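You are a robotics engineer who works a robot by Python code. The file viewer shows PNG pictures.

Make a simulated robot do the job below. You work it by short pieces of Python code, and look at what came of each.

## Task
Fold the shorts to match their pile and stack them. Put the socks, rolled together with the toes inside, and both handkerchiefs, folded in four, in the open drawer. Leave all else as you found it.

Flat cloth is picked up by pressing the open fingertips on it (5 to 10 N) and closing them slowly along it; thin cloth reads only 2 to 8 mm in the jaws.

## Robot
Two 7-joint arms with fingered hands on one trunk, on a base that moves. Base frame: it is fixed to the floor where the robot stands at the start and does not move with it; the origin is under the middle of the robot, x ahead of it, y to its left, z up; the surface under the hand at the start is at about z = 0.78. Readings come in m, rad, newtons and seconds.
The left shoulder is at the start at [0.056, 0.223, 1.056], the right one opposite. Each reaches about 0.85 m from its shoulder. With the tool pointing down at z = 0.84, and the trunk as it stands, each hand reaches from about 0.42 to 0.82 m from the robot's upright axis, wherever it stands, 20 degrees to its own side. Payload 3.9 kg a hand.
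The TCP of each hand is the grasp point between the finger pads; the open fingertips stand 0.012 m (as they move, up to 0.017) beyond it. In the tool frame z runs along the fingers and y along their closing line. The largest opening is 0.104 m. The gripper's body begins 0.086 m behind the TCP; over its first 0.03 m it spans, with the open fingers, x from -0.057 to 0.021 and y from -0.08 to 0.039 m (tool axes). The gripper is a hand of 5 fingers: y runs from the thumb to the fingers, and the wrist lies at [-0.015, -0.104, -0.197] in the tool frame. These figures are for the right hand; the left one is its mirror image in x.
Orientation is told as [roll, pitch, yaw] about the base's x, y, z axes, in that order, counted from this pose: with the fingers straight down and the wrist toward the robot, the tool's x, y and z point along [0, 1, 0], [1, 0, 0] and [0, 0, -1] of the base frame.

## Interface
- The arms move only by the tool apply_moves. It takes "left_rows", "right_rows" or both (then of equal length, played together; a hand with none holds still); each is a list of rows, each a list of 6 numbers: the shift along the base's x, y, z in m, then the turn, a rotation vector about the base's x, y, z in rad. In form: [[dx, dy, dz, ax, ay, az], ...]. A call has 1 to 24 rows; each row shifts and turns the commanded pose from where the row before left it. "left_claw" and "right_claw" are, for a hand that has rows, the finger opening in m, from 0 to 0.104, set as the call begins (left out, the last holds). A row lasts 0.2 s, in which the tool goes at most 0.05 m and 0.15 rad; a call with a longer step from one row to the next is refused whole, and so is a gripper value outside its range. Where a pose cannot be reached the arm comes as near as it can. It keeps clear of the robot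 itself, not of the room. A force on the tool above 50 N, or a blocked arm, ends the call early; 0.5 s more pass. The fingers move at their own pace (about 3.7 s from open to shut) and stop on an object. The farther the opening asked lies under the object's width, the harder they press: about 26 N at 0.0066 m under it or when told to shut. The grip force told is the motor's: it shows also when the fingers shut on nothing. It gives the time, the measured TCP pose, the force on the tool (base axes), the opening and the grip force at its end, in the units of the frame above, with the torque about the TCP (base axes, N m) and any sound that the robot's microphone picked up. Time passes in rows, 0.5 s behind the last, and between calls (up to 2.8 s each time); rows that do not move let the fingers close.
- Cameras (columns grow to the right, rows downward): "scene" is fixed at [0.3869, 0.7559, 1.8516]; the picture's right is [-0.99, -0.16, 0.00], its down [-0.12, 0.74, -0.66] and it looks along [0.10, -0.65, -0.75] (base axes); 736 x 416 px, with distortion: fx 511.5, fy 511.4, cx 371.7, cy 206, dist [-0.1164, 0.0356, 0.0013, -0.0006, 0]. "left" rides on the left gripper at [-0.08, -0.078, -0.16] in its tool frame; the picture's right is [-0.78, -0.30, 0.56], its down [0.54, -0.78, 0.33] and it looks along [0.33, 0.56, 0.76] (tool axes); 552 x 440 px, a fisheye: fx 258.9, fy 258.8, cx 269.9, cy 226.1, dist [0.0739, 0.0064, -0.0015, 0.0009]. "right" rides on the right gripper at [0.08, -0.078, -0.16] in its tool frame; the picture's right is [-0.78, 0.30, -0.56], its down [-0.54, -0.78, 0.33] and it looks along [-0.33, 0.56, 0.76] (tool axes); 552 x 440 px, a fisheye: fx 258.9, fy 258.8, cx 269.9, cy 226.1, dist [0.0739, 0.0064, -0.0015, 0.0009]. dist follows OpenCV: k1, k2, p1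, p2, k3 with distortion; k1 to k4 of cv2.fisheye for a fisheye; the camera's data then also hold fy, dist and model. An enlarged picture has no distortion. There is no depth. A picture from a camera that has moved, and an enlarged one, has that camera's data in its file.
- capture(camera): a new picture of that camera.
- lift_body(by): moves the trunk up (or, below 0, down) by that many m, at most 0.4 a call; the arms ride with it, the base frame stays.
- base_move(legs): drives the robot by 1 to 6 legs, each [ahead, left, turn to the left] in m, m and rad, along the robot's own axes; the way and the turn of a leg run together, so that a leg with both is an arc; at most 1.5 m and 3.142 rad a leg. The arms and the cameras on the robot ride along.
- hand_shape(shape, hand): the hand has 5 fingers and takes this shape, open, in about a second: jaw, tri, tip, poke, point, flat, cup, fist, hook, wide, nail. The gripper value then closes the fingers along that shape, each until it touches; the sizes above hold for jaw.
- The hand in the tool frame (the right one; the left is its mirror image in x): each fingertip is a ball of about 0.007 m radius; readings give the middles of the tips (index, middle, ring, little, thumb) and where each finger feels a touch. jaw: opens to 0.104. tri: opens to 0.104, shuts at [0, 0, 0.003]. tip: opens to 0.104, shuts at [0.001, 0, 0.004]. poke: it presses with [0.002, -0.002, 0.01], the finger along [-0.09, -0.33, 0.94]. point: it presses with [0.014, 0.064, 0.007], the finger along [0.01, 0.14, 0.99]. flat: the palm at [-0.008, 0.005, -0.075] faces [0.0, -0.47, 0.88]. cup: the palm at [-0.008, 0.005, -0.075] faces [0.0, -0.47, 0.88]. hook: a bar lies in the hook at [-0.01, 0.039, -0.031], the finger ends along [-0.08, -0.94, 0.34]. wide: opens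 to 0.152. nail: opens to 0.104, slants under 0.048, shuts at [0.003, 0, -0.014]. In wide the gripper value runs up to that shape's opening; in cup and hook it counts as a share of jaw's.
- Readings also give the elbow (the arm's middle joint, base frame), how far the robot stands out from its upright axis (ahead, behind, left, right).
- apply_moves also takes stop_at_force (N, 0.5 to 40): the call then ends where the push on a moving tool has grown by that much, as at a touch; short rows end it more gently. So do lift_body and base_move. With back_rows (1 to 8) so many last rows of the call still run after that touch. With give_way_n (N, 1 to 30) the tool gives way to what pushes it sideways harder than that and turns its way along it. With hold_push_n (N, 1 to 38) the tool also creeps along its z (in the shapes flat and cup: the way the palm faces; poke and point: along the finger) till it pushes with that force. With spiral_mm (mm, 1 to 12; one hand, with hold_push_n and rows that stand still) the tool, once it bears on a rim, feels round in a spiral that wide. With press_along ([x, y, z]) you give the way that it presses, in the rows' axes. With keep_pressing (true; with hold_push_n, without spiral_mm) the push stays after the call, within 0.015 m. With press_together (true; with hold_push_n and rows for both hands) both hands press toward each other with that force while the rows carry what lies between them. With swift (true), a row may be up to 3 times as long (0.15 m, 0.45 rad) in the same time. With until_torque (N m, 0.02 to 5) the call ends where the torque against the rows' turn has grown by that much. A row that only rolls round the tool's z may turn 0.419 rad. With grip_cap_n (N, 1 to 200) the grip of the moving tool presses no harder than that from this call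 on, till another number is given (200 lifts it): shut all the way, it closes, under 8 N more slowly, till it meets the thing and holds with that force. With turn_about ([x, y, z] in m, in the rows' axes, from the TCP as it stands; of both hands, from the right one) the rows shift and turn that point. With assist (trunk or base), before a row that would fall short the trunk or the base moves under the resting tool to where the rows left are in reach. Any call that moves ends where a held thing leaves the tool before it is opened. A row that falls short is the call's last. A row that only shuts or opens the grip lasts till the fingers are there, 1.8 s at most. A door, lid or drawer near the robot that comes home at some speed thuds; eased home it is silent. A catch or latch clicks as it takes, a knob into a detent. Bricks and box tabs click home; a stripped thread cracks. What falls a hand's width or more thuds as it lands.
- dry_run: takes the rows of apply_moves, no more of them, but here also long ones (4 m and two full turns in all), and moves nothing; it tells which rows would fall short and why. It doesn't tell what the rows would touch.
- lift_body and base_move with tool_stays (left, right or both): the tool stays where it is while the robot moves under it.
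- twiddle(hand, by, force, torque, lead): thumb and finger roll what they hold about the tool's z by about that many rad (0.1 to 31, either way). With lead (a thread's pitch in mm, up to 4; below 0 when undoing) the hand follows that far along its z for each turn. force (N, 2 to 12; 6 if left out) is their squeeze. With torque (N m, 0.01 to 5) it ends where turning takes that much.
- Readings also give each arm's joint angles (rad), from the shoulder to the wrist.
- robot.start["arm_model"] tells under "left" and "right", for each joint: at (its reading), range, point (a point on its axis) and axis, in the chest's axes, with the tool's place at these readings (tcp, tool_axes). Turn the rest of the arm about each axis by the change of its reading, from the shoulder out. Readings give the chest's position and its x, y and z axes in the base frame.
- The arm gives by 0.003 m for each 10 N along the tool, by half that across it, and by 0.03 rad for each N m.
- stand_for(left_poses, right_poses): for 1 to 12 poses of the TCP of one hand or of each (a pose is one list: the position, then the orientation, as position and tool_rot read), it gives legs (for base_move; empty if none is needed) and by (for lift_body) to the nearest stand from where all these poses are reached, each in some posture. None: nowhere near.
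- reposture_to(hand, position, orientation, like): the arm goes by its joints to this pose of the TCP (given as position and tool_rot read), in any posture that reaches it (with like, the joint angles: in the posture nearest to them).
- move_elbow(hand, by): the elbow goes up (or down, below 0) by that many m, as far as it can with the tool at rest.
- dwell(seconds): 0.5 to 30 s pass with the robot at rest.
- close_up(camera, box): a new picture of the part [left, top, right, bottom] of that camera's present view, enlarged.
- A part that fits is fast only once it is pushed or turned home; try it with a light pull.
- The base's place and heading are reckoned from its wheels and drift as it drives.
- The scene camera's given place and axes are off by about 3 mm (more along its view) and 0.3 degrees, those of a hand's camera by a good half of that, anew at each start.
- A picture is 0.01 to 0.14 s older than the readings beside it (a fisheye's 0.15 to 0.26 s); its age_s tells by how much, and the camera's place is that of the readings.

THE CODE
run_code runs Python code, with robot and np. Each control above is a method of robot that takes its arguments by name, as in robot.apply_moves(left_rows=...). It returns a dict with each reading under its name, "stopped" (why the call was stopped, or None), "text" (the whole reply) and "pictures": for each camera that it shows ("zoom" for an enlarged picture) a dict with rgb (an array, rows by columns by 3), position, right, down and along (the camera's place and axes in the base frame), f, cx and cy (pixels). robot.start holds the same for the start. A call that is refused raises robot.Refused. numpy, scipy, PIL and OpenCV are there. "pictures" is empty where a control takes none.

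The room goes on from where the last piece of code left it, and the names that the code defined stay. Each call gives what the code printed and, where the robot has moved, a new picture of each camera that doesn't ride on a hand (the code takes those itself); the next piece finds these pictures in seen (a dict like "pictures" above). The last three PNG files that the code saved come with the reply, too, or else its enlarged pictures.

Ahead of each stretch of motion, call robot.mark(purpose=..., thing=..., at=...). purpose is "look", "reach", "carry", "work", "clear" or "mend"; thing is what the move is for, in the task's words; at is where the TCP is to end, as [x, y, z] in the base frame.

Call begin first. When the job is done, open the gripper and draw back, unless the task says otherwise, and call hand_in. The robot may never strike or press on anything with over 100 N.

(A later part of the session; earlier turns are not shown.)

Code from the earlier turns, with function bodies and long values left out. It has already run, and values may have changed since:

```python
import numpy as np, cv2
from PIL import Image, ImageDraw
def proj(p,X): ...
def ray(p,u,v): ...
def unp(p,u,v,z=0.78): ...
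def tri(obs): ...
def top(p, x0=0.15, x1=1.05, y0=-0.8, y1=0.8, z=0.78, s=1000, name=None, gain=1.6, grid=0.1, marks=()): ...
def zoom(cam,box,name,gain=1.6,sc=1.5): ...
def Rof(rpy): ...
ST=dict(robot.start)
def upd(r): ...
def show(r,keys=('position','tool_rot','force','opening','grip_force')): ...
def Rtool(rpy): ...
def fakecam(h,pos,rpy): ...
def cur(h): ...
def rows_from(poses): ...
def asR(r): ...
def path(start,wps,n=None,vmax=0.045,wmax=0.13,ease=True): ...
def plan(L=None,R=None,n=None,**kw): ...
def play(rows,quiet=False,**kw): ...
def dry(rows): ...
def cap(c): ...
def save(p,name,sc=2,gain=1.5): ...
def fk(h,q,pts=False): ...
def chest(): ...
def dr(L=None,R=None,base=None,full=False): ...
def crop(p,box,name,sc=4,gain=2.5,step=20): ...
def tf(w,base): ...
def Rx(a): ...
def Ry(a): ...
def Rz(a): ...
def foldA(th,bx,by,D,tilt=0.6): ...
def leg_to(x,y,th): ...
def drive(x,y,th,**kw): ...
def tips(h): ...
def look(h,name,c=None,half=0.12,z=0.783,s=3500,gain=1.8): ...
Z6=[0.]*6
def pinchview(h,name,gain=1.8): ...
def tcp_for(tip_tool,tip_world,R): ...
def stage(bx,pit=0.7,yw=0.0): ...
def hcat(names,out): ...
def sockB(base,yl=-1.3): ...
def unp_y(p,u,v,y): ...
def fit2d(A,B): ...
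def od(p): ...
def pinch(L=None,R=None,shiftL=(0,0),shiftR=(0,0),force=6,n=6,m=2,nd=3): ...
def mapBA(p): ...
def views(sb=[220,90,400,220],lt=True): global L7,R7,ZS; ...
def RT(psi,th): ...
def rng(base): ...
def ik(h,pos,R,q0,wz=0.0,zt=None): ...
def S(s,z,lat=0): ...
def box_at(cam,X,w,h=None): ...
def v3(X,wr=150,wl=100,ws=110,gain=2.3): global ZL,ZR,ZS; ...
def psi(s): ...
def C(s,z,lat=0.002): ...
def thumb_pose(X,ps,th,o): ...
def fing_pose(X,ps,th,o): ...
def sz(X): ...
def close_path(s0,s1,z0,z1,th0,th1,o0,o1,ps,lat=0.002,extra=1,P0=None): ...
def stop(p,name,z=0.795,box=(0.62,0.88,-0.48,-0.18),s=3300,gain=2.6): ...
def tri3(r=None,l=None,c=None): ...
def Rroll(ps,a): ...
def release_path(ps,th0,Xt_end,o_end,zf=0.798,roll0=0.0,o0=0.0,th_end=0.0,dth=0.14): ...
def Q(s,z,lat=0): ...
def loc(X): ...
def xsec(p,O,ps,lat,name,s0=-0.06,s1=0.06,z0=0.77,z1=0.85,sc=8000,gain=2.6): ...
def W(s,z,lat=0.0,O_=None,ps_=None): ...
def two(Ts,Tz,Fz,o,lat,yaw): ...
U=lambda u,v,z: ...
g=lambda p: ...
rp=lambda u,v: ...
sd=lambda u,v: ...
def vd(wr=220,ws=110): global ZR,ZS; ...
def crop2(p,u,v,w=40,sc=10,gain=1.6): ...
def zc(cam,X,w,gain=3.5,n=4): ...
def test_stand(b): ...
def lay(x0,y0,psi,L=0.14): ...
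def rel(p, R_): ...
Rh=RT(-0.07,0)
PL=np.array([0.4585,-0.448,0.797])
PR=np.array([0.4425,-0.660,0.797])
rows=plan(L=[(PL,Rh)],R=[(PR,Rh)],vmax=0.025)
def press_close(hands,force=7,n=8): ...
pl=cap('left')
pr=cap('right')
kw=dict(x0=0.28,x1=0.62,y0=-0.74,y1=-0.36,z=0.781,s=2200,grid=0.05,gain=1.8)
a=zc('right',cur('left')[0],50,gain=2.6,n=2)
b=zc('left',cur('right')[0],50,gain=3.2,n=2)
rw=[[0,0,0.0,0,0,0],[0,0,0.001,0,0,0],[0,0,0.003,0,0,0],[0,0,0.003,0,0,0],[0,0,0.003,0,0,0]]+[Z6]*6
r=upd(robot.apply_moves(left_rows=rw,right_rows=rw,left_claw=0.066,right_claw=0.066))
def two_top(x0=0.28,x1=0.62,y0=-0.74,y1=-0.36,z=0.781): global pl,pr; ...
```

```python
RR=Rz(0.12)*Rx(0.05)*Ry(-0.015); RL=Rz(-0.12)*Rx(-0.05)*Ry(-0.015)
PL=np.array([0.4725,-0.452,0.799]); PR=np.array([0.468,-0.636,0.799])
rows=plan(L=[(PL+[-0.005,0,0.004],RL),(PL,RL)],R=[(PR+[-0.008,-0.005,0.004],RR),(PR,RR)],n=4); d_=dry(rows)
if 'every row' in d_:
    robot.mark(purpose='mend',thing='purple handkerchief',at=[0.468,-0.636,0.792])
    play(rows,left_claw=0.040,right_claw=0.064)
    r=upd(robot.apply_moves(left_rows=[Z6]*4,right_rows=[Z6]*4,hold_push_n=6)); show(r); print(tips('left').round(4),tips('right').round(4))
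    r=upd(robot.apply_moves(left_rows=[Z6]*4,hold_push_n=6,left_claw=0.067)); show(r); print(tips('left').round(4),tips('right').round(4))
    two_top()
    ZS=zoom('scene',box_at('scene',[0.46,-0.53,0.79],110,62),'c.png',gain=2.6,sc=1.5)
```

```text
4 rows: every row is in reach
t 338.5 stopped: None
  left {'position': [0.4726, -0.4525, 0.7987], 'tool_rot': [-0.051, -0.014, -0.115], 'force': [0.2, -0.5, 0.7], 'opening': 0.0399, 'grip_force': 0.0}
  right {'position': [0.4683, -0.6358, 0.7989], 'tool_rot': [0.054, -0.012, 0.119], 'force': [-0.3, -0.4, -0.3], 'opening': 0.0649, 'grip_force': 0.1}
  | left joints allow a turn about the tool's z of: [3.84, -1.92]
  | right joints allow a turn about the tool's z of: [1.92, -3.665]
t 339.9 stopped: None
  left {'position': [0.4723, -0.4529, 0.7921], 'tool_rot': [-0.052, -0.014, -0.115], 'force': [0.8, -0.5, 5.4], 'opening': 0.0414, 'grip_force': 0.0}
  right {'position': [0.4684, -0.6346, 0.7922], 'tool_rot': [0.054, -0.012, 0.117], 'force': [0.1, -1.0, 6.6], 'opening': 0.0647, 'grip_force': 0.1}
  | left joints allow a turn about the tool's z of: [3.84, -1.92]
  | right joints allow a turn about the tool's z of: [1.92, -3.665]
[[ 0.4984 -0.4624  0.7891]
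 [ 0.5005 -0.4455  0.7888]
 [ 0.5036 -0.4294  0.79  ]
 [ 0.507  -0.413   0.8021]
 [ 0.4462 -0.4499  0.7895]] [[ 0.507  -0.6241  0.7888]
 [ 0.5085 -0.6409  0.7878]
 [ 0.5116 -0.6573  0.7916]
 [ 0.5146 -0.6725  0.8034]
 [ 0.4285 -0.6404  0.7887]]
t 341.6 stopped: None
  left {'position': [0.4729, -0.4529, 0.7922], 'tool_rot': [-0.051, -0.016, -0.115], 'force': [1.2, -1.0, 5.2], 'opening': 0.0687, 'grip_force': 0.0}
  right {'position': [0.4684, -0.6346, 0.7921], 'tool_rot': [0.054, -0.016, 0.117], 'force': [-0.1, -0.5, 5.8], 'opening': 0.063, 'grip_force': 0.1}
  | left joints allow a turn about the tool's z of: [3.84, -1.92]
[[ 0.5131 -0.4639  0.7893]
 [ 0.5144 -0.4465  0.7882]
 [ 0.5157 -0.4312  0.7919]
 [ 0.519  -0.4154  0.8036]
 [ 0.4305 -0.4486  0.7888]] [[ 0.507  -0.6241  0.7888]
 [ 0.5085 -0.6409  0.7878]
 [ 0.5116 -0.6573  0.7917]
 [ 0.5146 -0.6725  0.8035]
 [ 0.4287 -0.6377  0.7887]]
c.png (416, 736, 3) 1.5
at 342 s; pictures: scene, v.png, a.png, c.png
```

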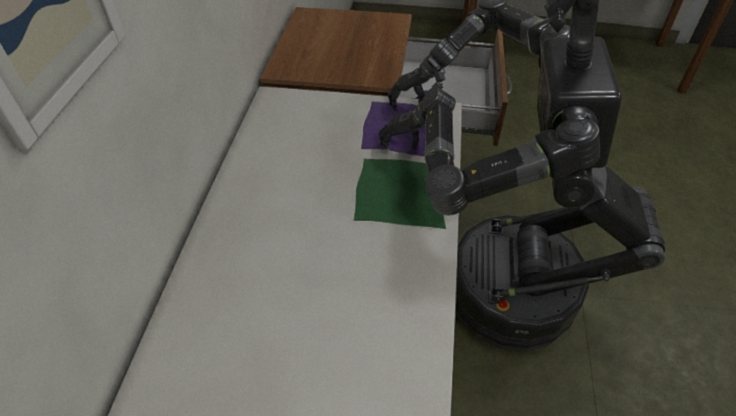

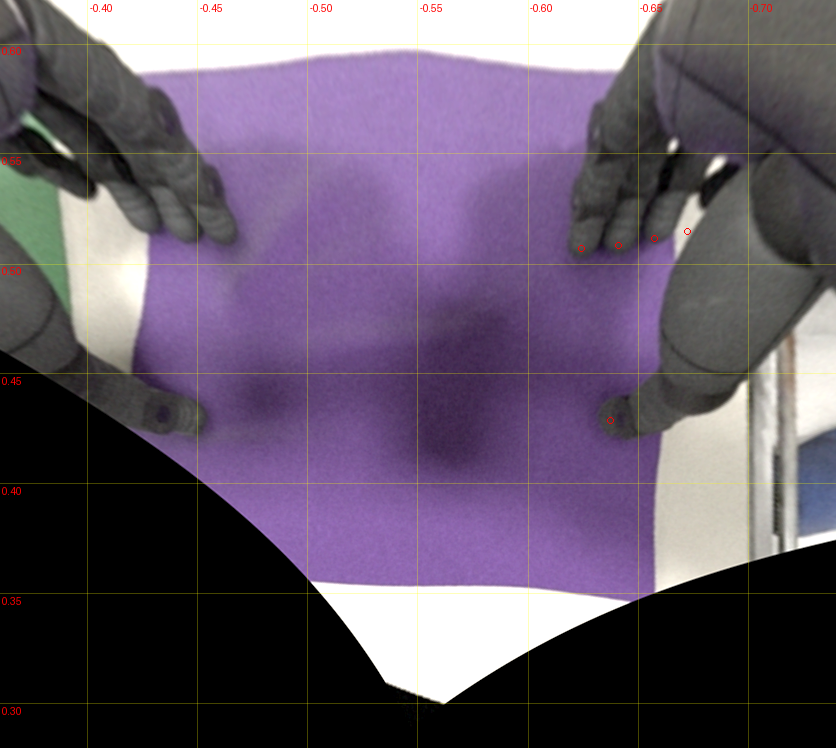

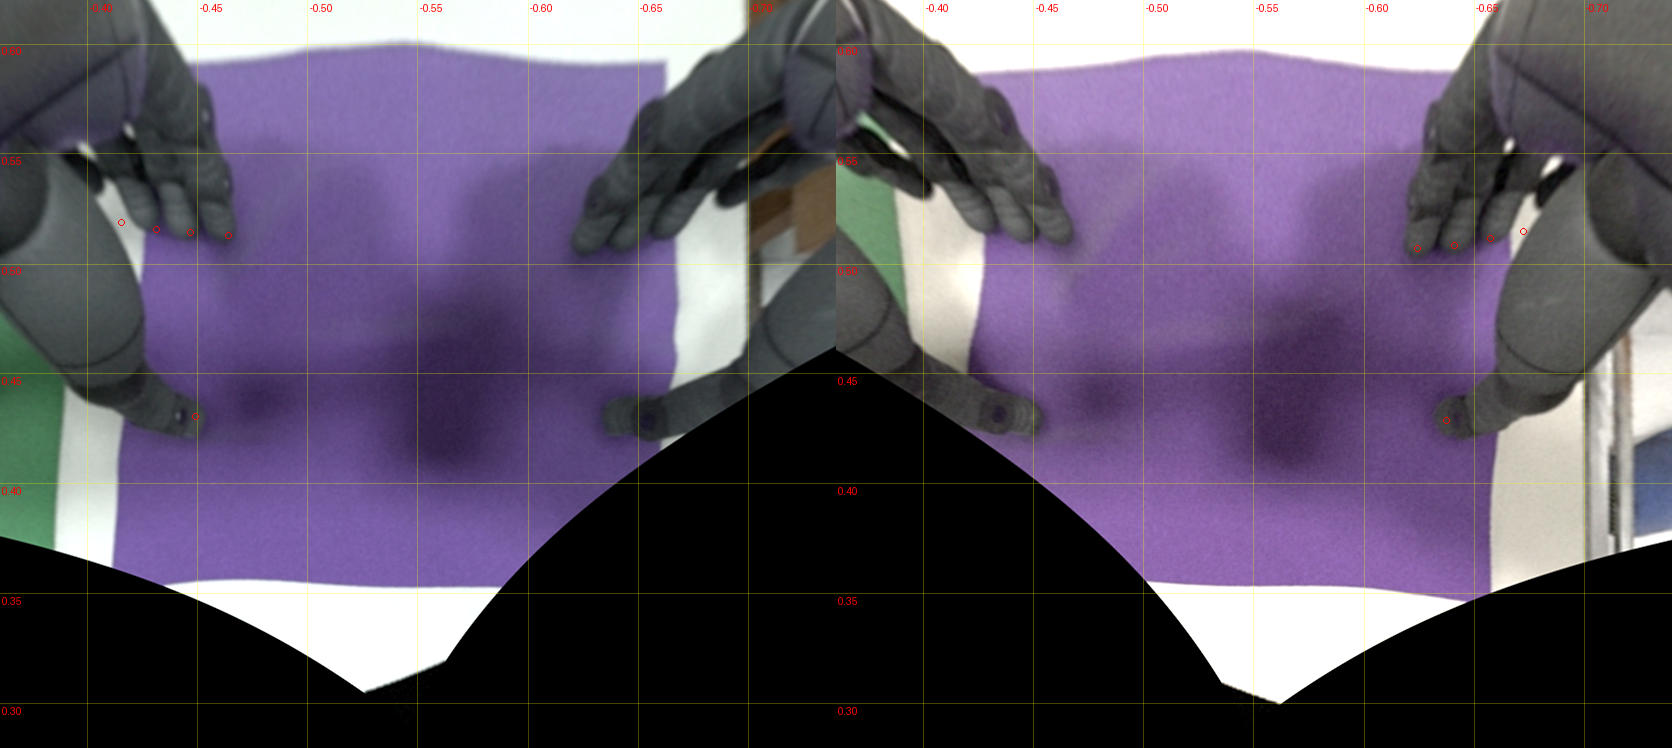

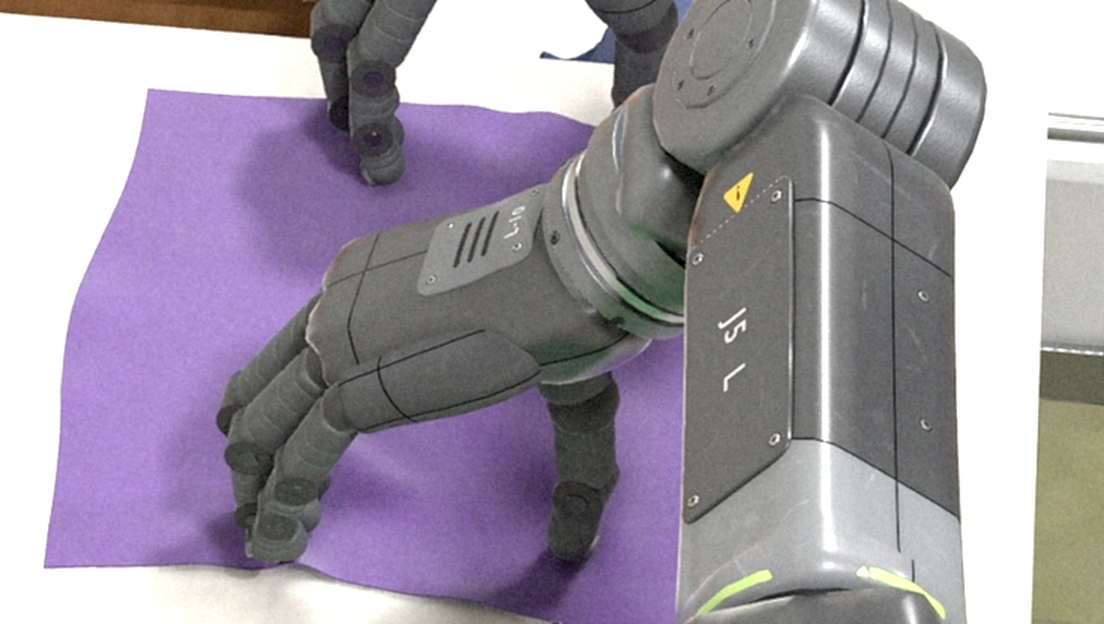

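```python
robot.mark(purpose='work',thing='purple handkerchief',at=[0.468,-0.635,0.792])
r=upd(robot.apply_moves(left_rows=[Z6]*1,right_rows=[Z6]*1,hold_push_n=7,left_claw=0.024,right_claw=0.024)); show(r); print(tips('left').round(4),tips('right').round(4))
two_top()
ZS=zoom('scene',box_at('scene',[0.46,-0.53,0.79],110,62),'c.png',gain=2.6,sc=1.5)
```

```text
t 347.5 stopped: None
  left {'position': [0.4725, -0.4535, 0.7924], 'tool_rot': [-0.052, -0.018, -0.115], 'force': [1.3, -0.2, 9.1], 'opening': 0.0672, 'grip_force': 0.0}
  right {'position': [0.4679, -0.634, 0.792], 'tool_rot': [0.054, -0.014, 0.117], 'force': [-0.5, -0.5, 7.6], 'opening': 0.0021, 'grip_force': 0.5}
  | left joints allow a turn about the tool's z of: [3.84, -1.92]
  | right joints allow a turn about the tool's z of: [2.094, -3.665]
[[ 0.5123 -0.4636  0.7895]
 [ 0.514  -0.4471  0.7884]
 [ 0.5153 -0.4318  0.7921]
 [ 0.5199 -0.4149  0.8042]
 [ 0.4321 -0.4491  0.7886]] [[ 0.4719 -0.6273  0.7885]
 [ 0.475  -0.6446  0.7889]
 [ 0.4711 -0.6604  0.789 ]
 [ 0.4755 -0.6773  0.8016]
 [ 0.4569 -0.635   0.7891]]
c.png (416, 736, 3) 1.5
at 347 s; pictures: scene, v.png, a.png, c.png
```

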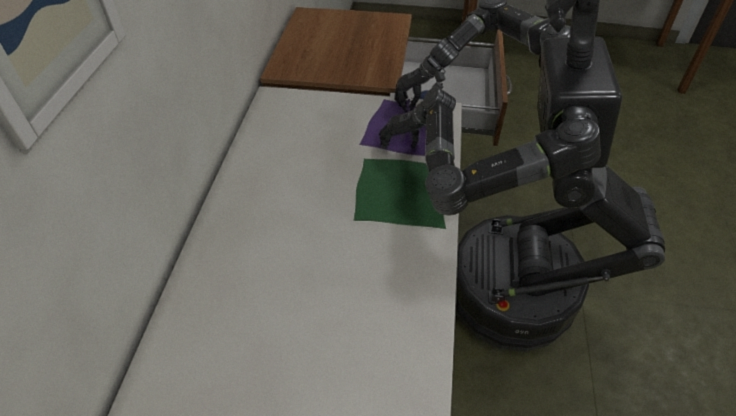

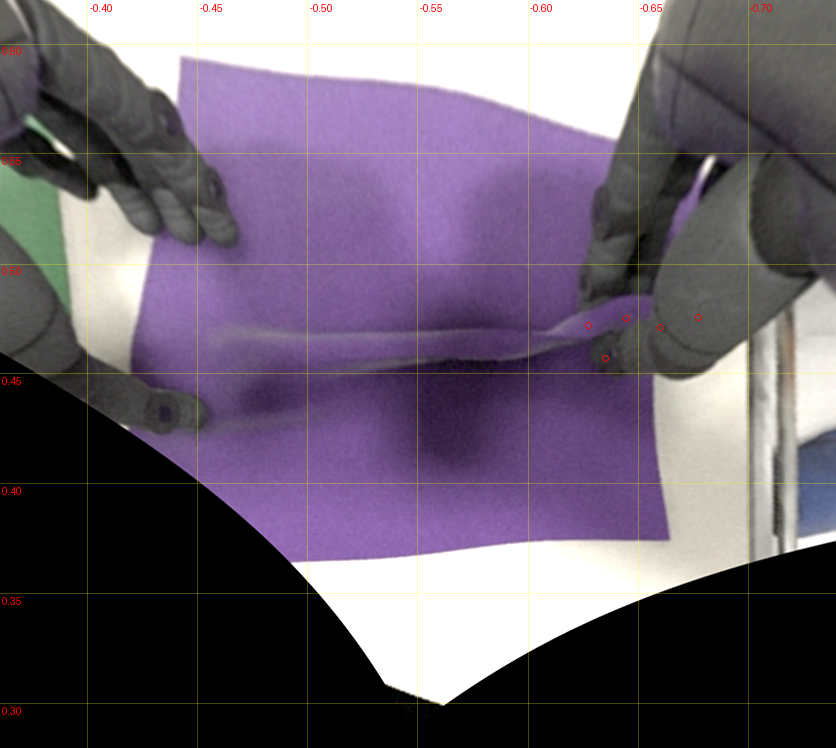

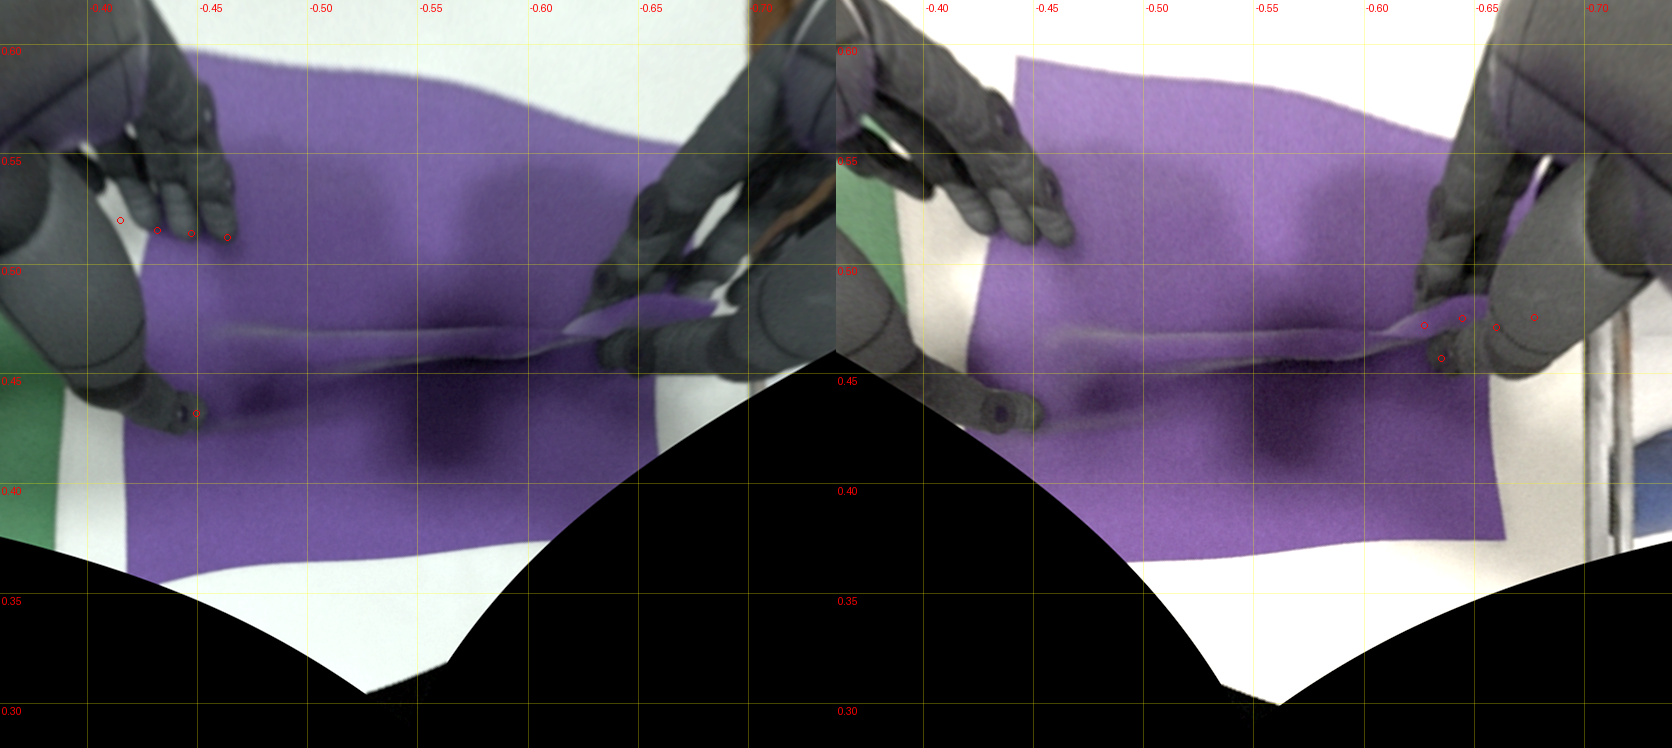

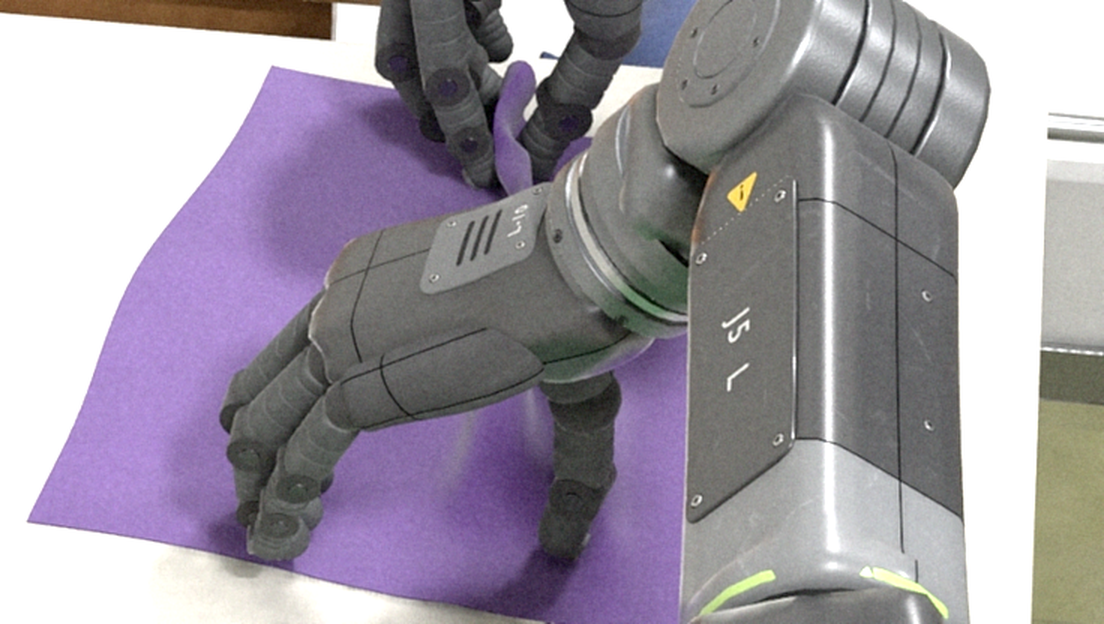

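```python
print(r['text'][:1500])
r=upd(robot.apply_moves(left_rows=[Z6]*5,right_rows=[Z6]*5,hold_push_n=6,left_claw=0.0,right_claw=0.0)); show(r); print(tips('left').round(4),tips('right').round(4))
two_top()
ZS=zoom('scene',box_at('scene',[0.46,-0.53,0.79],110,62),'c.png',gain=2.6,sc=1.5)
```

```text
time_s: 347.5
left_position: [0.4725, -0.4535, 0.7924]
left_tool_rot: [-0.052, -0.018, -0.115]
left_force: [1.3, -0.2, 9.1]
left_wrist_torque: [0.1, 0.24, 0.03]
left_opening: 0.0672
left_grip_force: 0.0
left_shape: jaw
left_fingertips: [[-0.0053, 0.0406, 0.0039], [0.0113, 0.0404, 0.0041], [0.0265, 0.04, -0.0004], [0.0432, 0.0429, -0.0133], [-0.0001, -0.0407, 0.0031]]
left_joint angles: [1.374, 0.363, -1.412, 1.909, 0.625, -1.525, 1.379]
left_elbow: [0.33, -0.117, 0.953]
right_position: [0.4679, -0.634, 0.792]
right_tool_rot: [0.054, -0.014, 0.117]
right_force: [-0.5, -0.5, 7.6]
right_wrist_torque: [0.05, 0.07, 0.04]
right_opening: 0.0021
right_grip_force: 0.5
right_shape: jaw
right_fingertips: [[0.006, 0.0047, 0.0039], [-0.0115, 0.0058, 0.0026], [-0.0267, 0.0001, 0.0016], [-0.0433, 0.0026, -0.0119], [0.0001, -0.0111, 0.0028]]
right_joint angles: [1.419, 1.028, -1.454, 2.129, 0.799, -1.143, 1.126]
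right_elbow: [0.207, -0.93, 1.004]
left joints allow a turn about the tool's z of: [3.84, -1.92]
right joints allow a turn about the tool's z of: [2.094, -3.665]
trunk travel left (down, up): [-0.182, 0.209]
robot x, y, heading: [-0.0188, -0.435, -0.011]
stands out: [0.57, 0.42, 0.38, 0.56]
chest position: [-0.0067, -0.436, 1.0644]
chest axes: [[0.9877, -0.0073, -0.1565], [0.0075, 1.0, 0.0008], [0.1565, -0.0019, 0.9877]]
t 353.4 stopped: None
  left {'position': [0.4721, -0.4527, 0.7921], 'tool_rot': [-0.051, -0.01, -0.117], 'force': [0.7, 0.0, 4.8], 'opening': 0.0668, 'grip_force': 0.0}
  right {'position': [0.4682, -0.6346, 0.7919], 'tool_rot': [0.056, -0.016, 0.117], 'force': [-0.7, -1.4, 6.4], 'opening': 0.0, 'grip_force': 25.7}
  | left joints allow a turn about the tool's z of: [3.84, -1.92]
  | right joints allow a turn about the tool's z of: [1.92, -3.665]
[[ 0.5118 -0.4629  0.7889]
 [ 0.5135 -0.4466  0.7894]
 [ 0.5149 -0.4311  0.7915]
 [ 0.5197 -0.4142  0.8036]
 [ 0.4317 -0.4482  0.7886]] [[ 0.4725 -0.6284  0.7872]
 [ 0.4701 -0.6469  0.7897]
 [ 0.4711 -0.6617  0.7903]
 [ 0.4758 -0.6779  0.8014]
 [ 0.4611 -0.635   0.7903]]
c.png (416, 736, 3) 1.5
at 353 s; pictures: scene, v.png, a.png, c.png
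```

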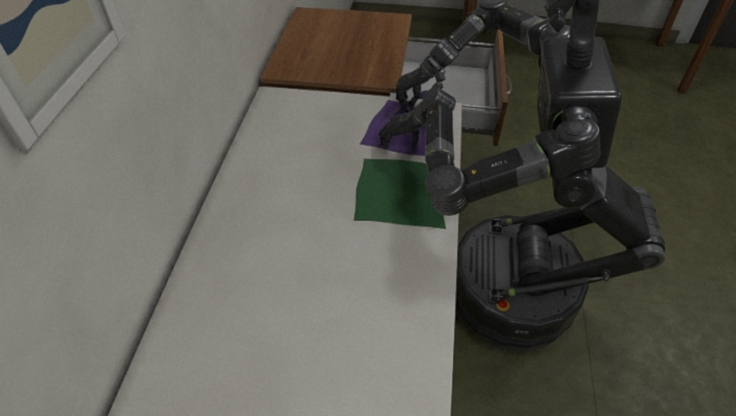

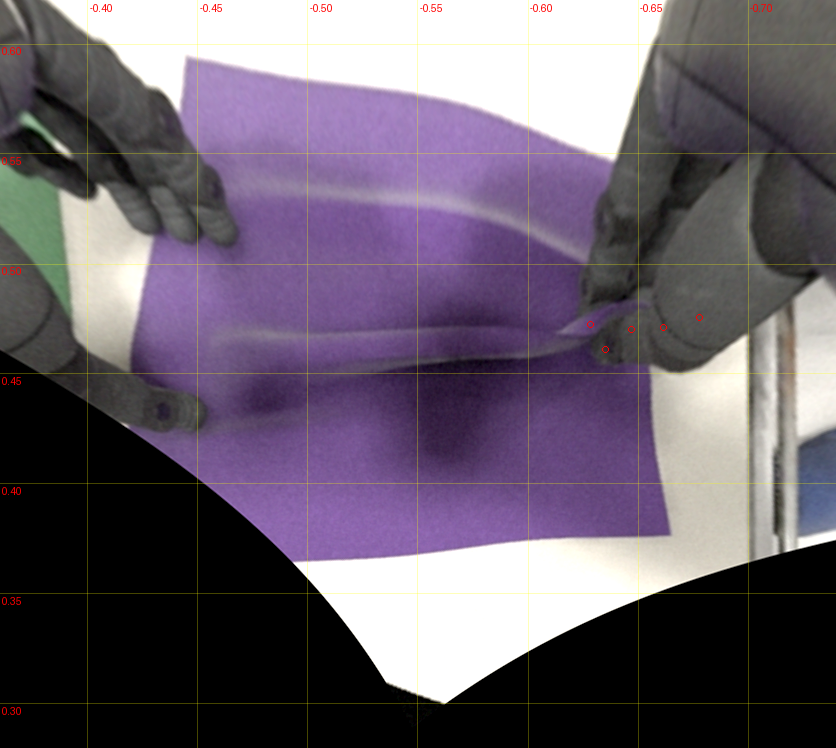

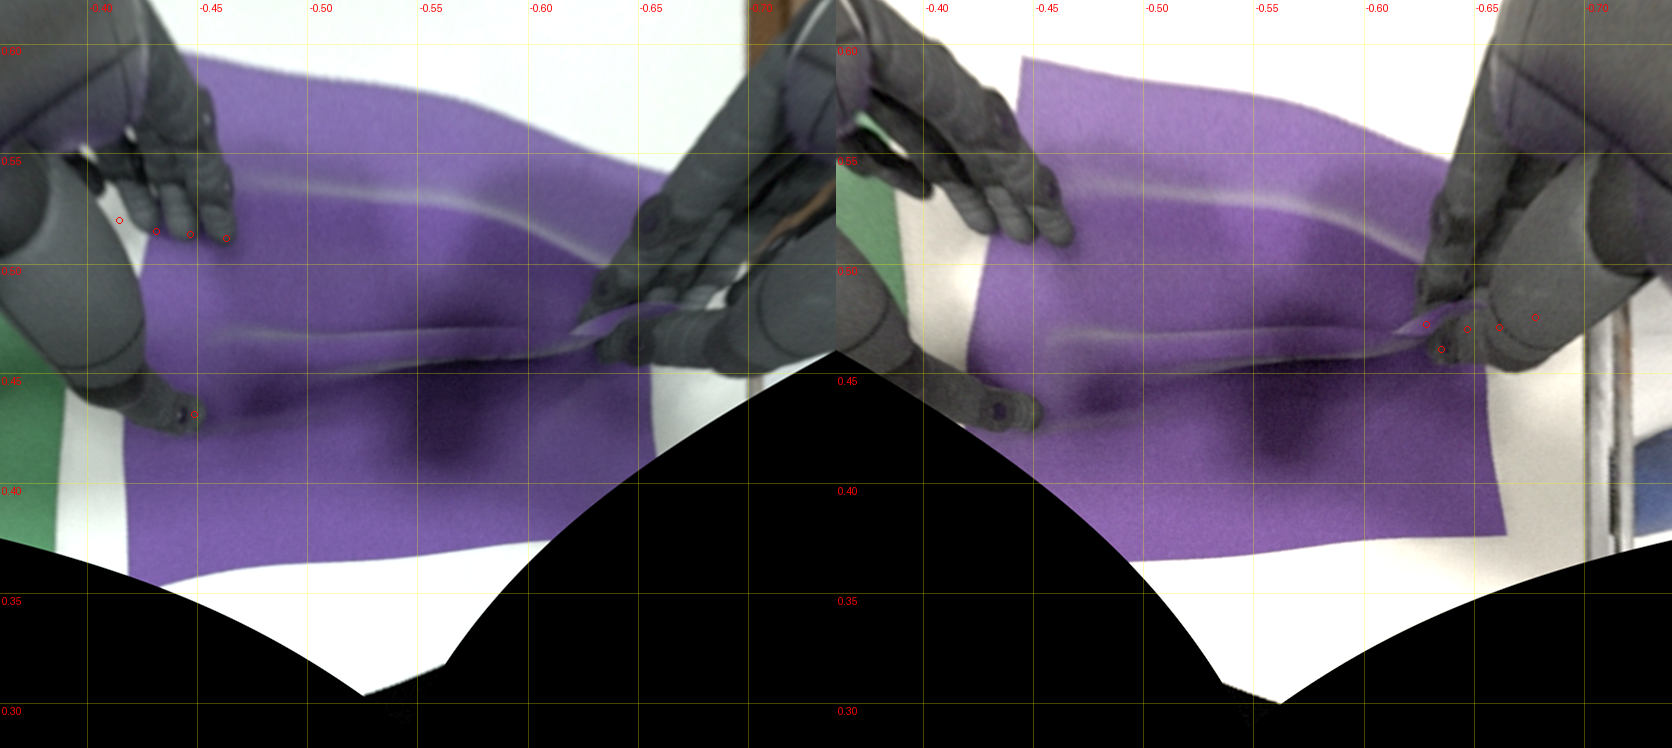

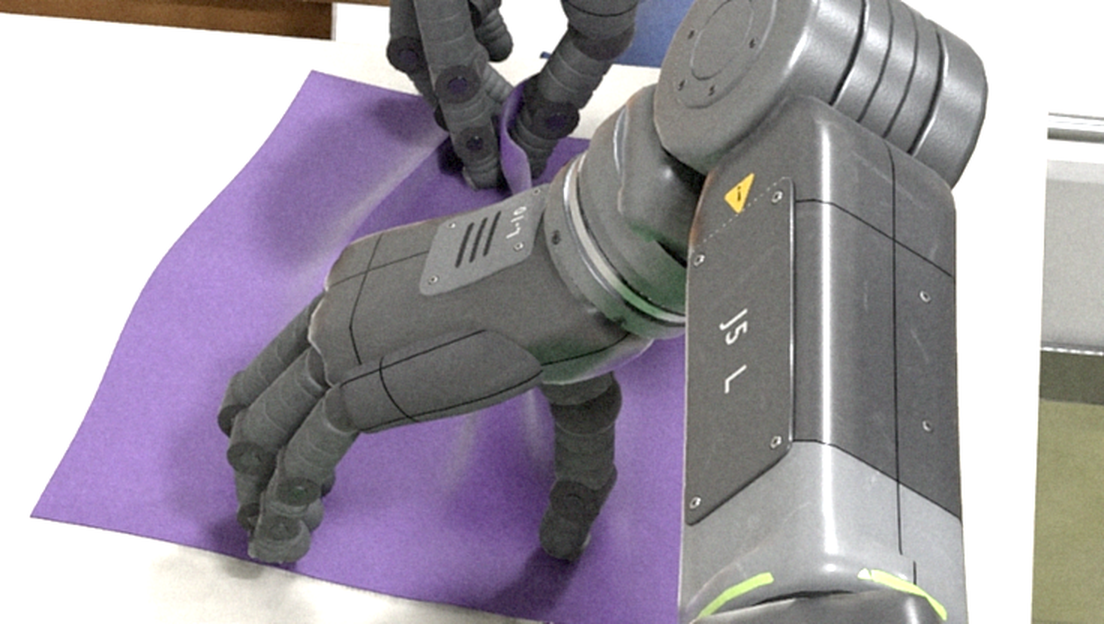

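```python
robot.mark(purpose='mend',thing='purple handkerchief',at=[0.472,-0.453,0.792])
r=upd(robot.apply_moves(left_rows=[[0,0,0.006,0,0,0]],left_claw=0.062)); show(r)
if ST['left_opening']<0.0655:
    r=upd(robot.apply_moves(left_rows=[Z6]*4,hold_push_n=7)); show(r)
    r=upd(robot.apply_moves(left_rows=[Z6]*5,hold_push_n=7,left_claw=0.0)); show(r)
print(tips('left').round(4),tips('right').round(4))
two_top()
ZS=zoom('scene',box_at('scene',[0.46,-0.53,0.79],110,62),'c.png',gain=2.6,sc=1.5)
```

```text
t 354.1 stopped: None
  left {'position': [0.4722, -0.4524, 0.7957], 'tool_rot': [-0.051, -0.016, -0.117], 'force': [0.4, -0.6, 0.2], 'opening': 0.067, 'grip_force': 0.0}
  right {'position': [0.4682, -0.6346, 0.7919], 'tool_rot': [0.056, -0.016, 0.117], 'force': [-0.6, -1.2, 5.8], 'opening': 0.0, 'grip_force': 25.9}
  | left joints allow a turn about the tool's z of: [3.84, -1.92]
[[ 0.5119 -0.4626  0.7927]
 [ 0.5136 -0.4472  0.7918]
 [ 0.515  -0.4308  0.7954]
 [ 0.518  -0.4153  0.8069]
 [ 0.4311 -0.4481  0.7916]] [[ 0.4725 -0.6284  0.7872]
 [ 0.4701 -0.6459  0.7895]
 [ 0.4711 -0.6617  0.7903]
 [ 0.4758 -0.6779  0.8014]
 [ 0.4611 -0.635   0.7903]]
c.png (416, 736, 3) 1.5
at 354 s; pictures: scene, v.png, a.png, c.png
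```

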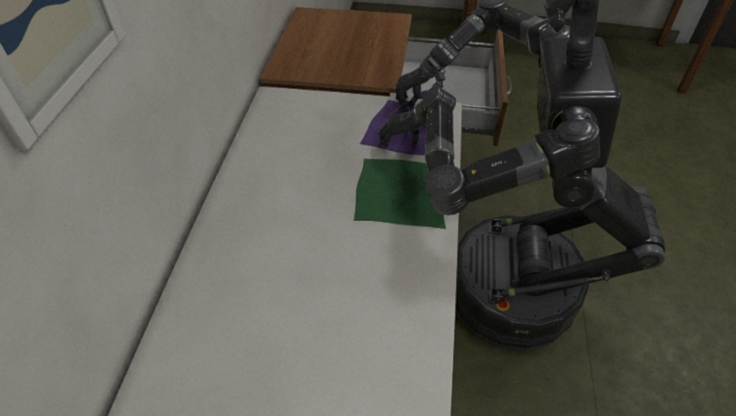

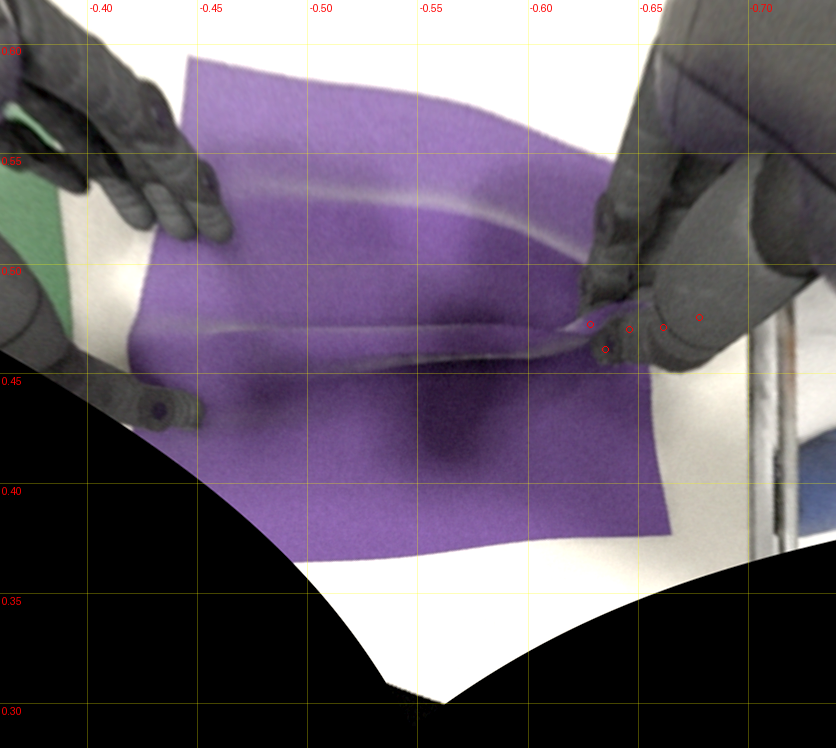

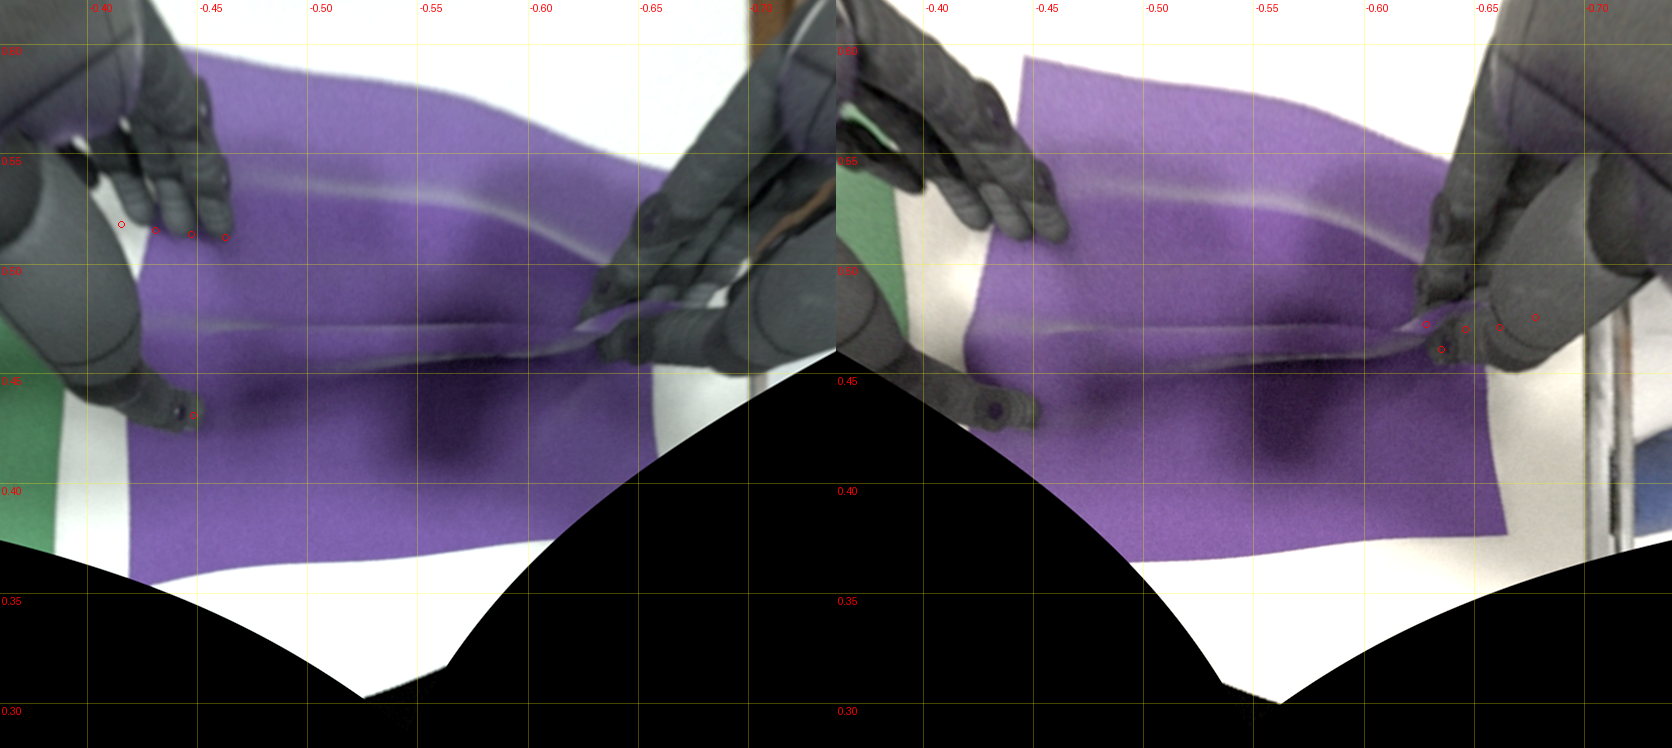

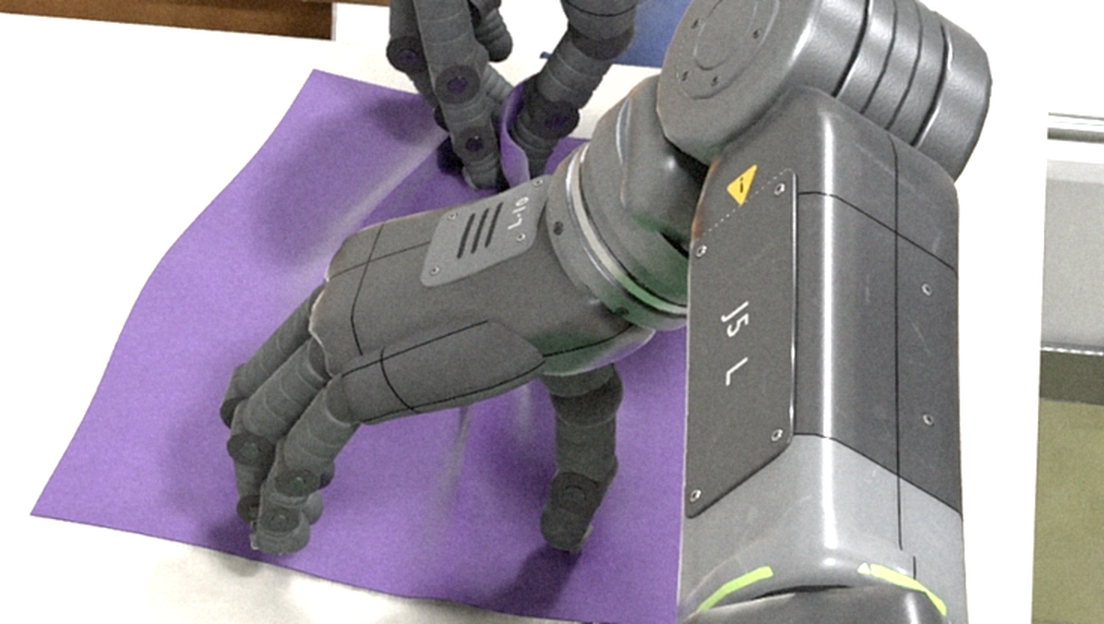

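```python
r=upd(robot.apply_moves(left_rows=[Z6],left_claw=0.074)); show(r)
r=upd(robot.apply_moves(left_rows=[Z6],left_claw=0.064)); show(r)
print([l for l in r['text'].split('\n') if 'left' in l])
```

```text
t 354.7 stopped: None
  left {'position': [0.4723, -0.4524, 0.796], 'tool_rot': [-0.051, -0.016, -0.117], 'force': [0.3, -0.5, 0.2], 'opening': 0.0745, 'grip_force': 0.0}
  right {'position': [0.4682, -0.6346, 0.7919], 'tool_rot': [0.056, -0.016, 0.117], 'force': [-0.6, -1.1, 5.9], 'opening': 0.0, 'grip_force': 26.7}
  | left joints allow a turn about the tool's z of: [3.84, -1.92]
t 355.7 stopped: None
  left {'position': [0.4723, -0.4524, 0.7958], 'tool_rot': [-0.051, -0.016, -0.117], 'force': [0.3, -0.5, 0.2], 'opening': 0.0626, 'grip_force': 0.0}
  right {'position': [0.4682, -0.6346, 0.7919], 'tool_rot': [0.056, -0.016, 0.117], 'force': [-0.6, -1.1, 6.0], 'opening': 0.0, 'grip_force': 26.1}
  | left joints allow a turn about the tool's z of: [3.84, -1.92]
['left_position: [0.4723, -0.4524, 0.7958]', 'left_tool_rot: [-0.051, -0.016, -0.117]', 'left_force: [0.3, -0.5, 0.2]', 'left_mean force: [0.34, -0.52, 0.24]', 'left_wrist_torque: [0.09, 0.07, 0.06]', 'left_opening: 0.0626', 'left_grip_force: 0.0', 'left_shape: jaw', 'left_fingertips: [[-0.0058, 0.0388, 0.0035], [0.0106, 0.0394, 0.0036], [0.0264, 0.0399, 0.0004], [0.0426, 0.0421, -0.0134], [-0.0003, -0.0364, 0.0033]]', 'left_joint angles: [1.377, 0.367, -1.403, 1.918, 0.632, -1.536, 1.374]', 'left_elbow: [0.33, -0.116, 0.954]', "left joints allow a turn about the tool's z of: [3.84, -1.92]", 'trunk travel left (down, up): [-0.182, 0.209]']
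at 356 s; pictures: scene
```

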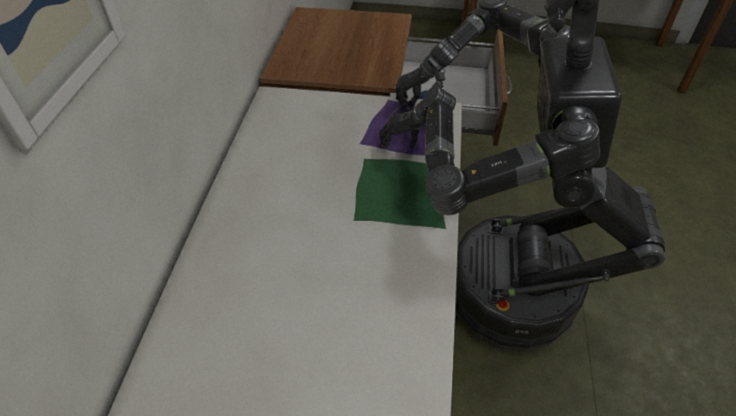

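```python
robot.mark(purpose='work',thing='purple handkerchief',at=[0.475,-0.453,0.792])
r=upd(robot.apply_moves(left_rows=[[0.0025,0,0,0,0,0]]+[Z6]*3,hold_push_n=7)); show(r)
r=upd(robot.apply_moves(left_rows=[Z6]*4,hold_push_n=7,left_claw=0.0)); show(r)
print(tips('left').round(4),tips('right').round(4))
two_top()
ZS=zoom('scene',box_at('scene',[0.46,-0.53,0.79],110,62),'c.png',gain=2.6,sc=1.5)
```

```text
t 356.8 stopped: None
  left {'position': [0.475, -0.4532, 0.7925], 'tool_rot': [-0.052, -0.016, -0.117], 'force': [0.1, -0.1, 7.6], 'opening': 0.0649, 'grip_force': 0.0}
  right {'position': [0.468, -0.6346, 0.7919], 'tool_rot': [0.056, -0.016, 0.117], 'force': [-0.3, -1.1, 6.3], 'opening': 0.0, 'grip_force': 26.2}
  | left joints allow a turn about the tool's z of: [3.84, -1.92]
t 360.6 stopped: None
  left {'position': [0.4749, -0.4544, 0.7927], 'tool_rot': [-0.054, -0.019, -0.119], 'force': [0.9, -1.8, 7.3], 'opening': 0.0, 'grip_force': 26.1}
  right {'position': [0.468, -0.6344, 0.792], 'tool_rot': [0.056, -0.016, 0.117], 'force': [-0.3, -0.5, 5.7], 'opening': 0.0, 'grip_force': 26.0}
  | left joints allow a turn about the tool's z of: [3.84, -1.92]
[[ 0.4737 -0.4619  0.7905]
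 [ 0.48   -0.4427  0.7872]
 [ 0.4775 -0.4279  0.7921]
 [ 0.4817 -0.4119  0.8019]
 [ 0.4674 -0.4516  0.7891]] [[ 0.4723 -0.6282  0.7873]
 [ 0.4692 -0.6468  0.7889]
 [ 0.4709 -0.6615  0.7904]
 [ 0.4756 -0.6777  0.8015]
 [ 0.4609 -0.6348  0.7904]]
c.png (416, 736, 3) 1.5
at 361 s; pictures: scene, v.png, a.png, c.png
```

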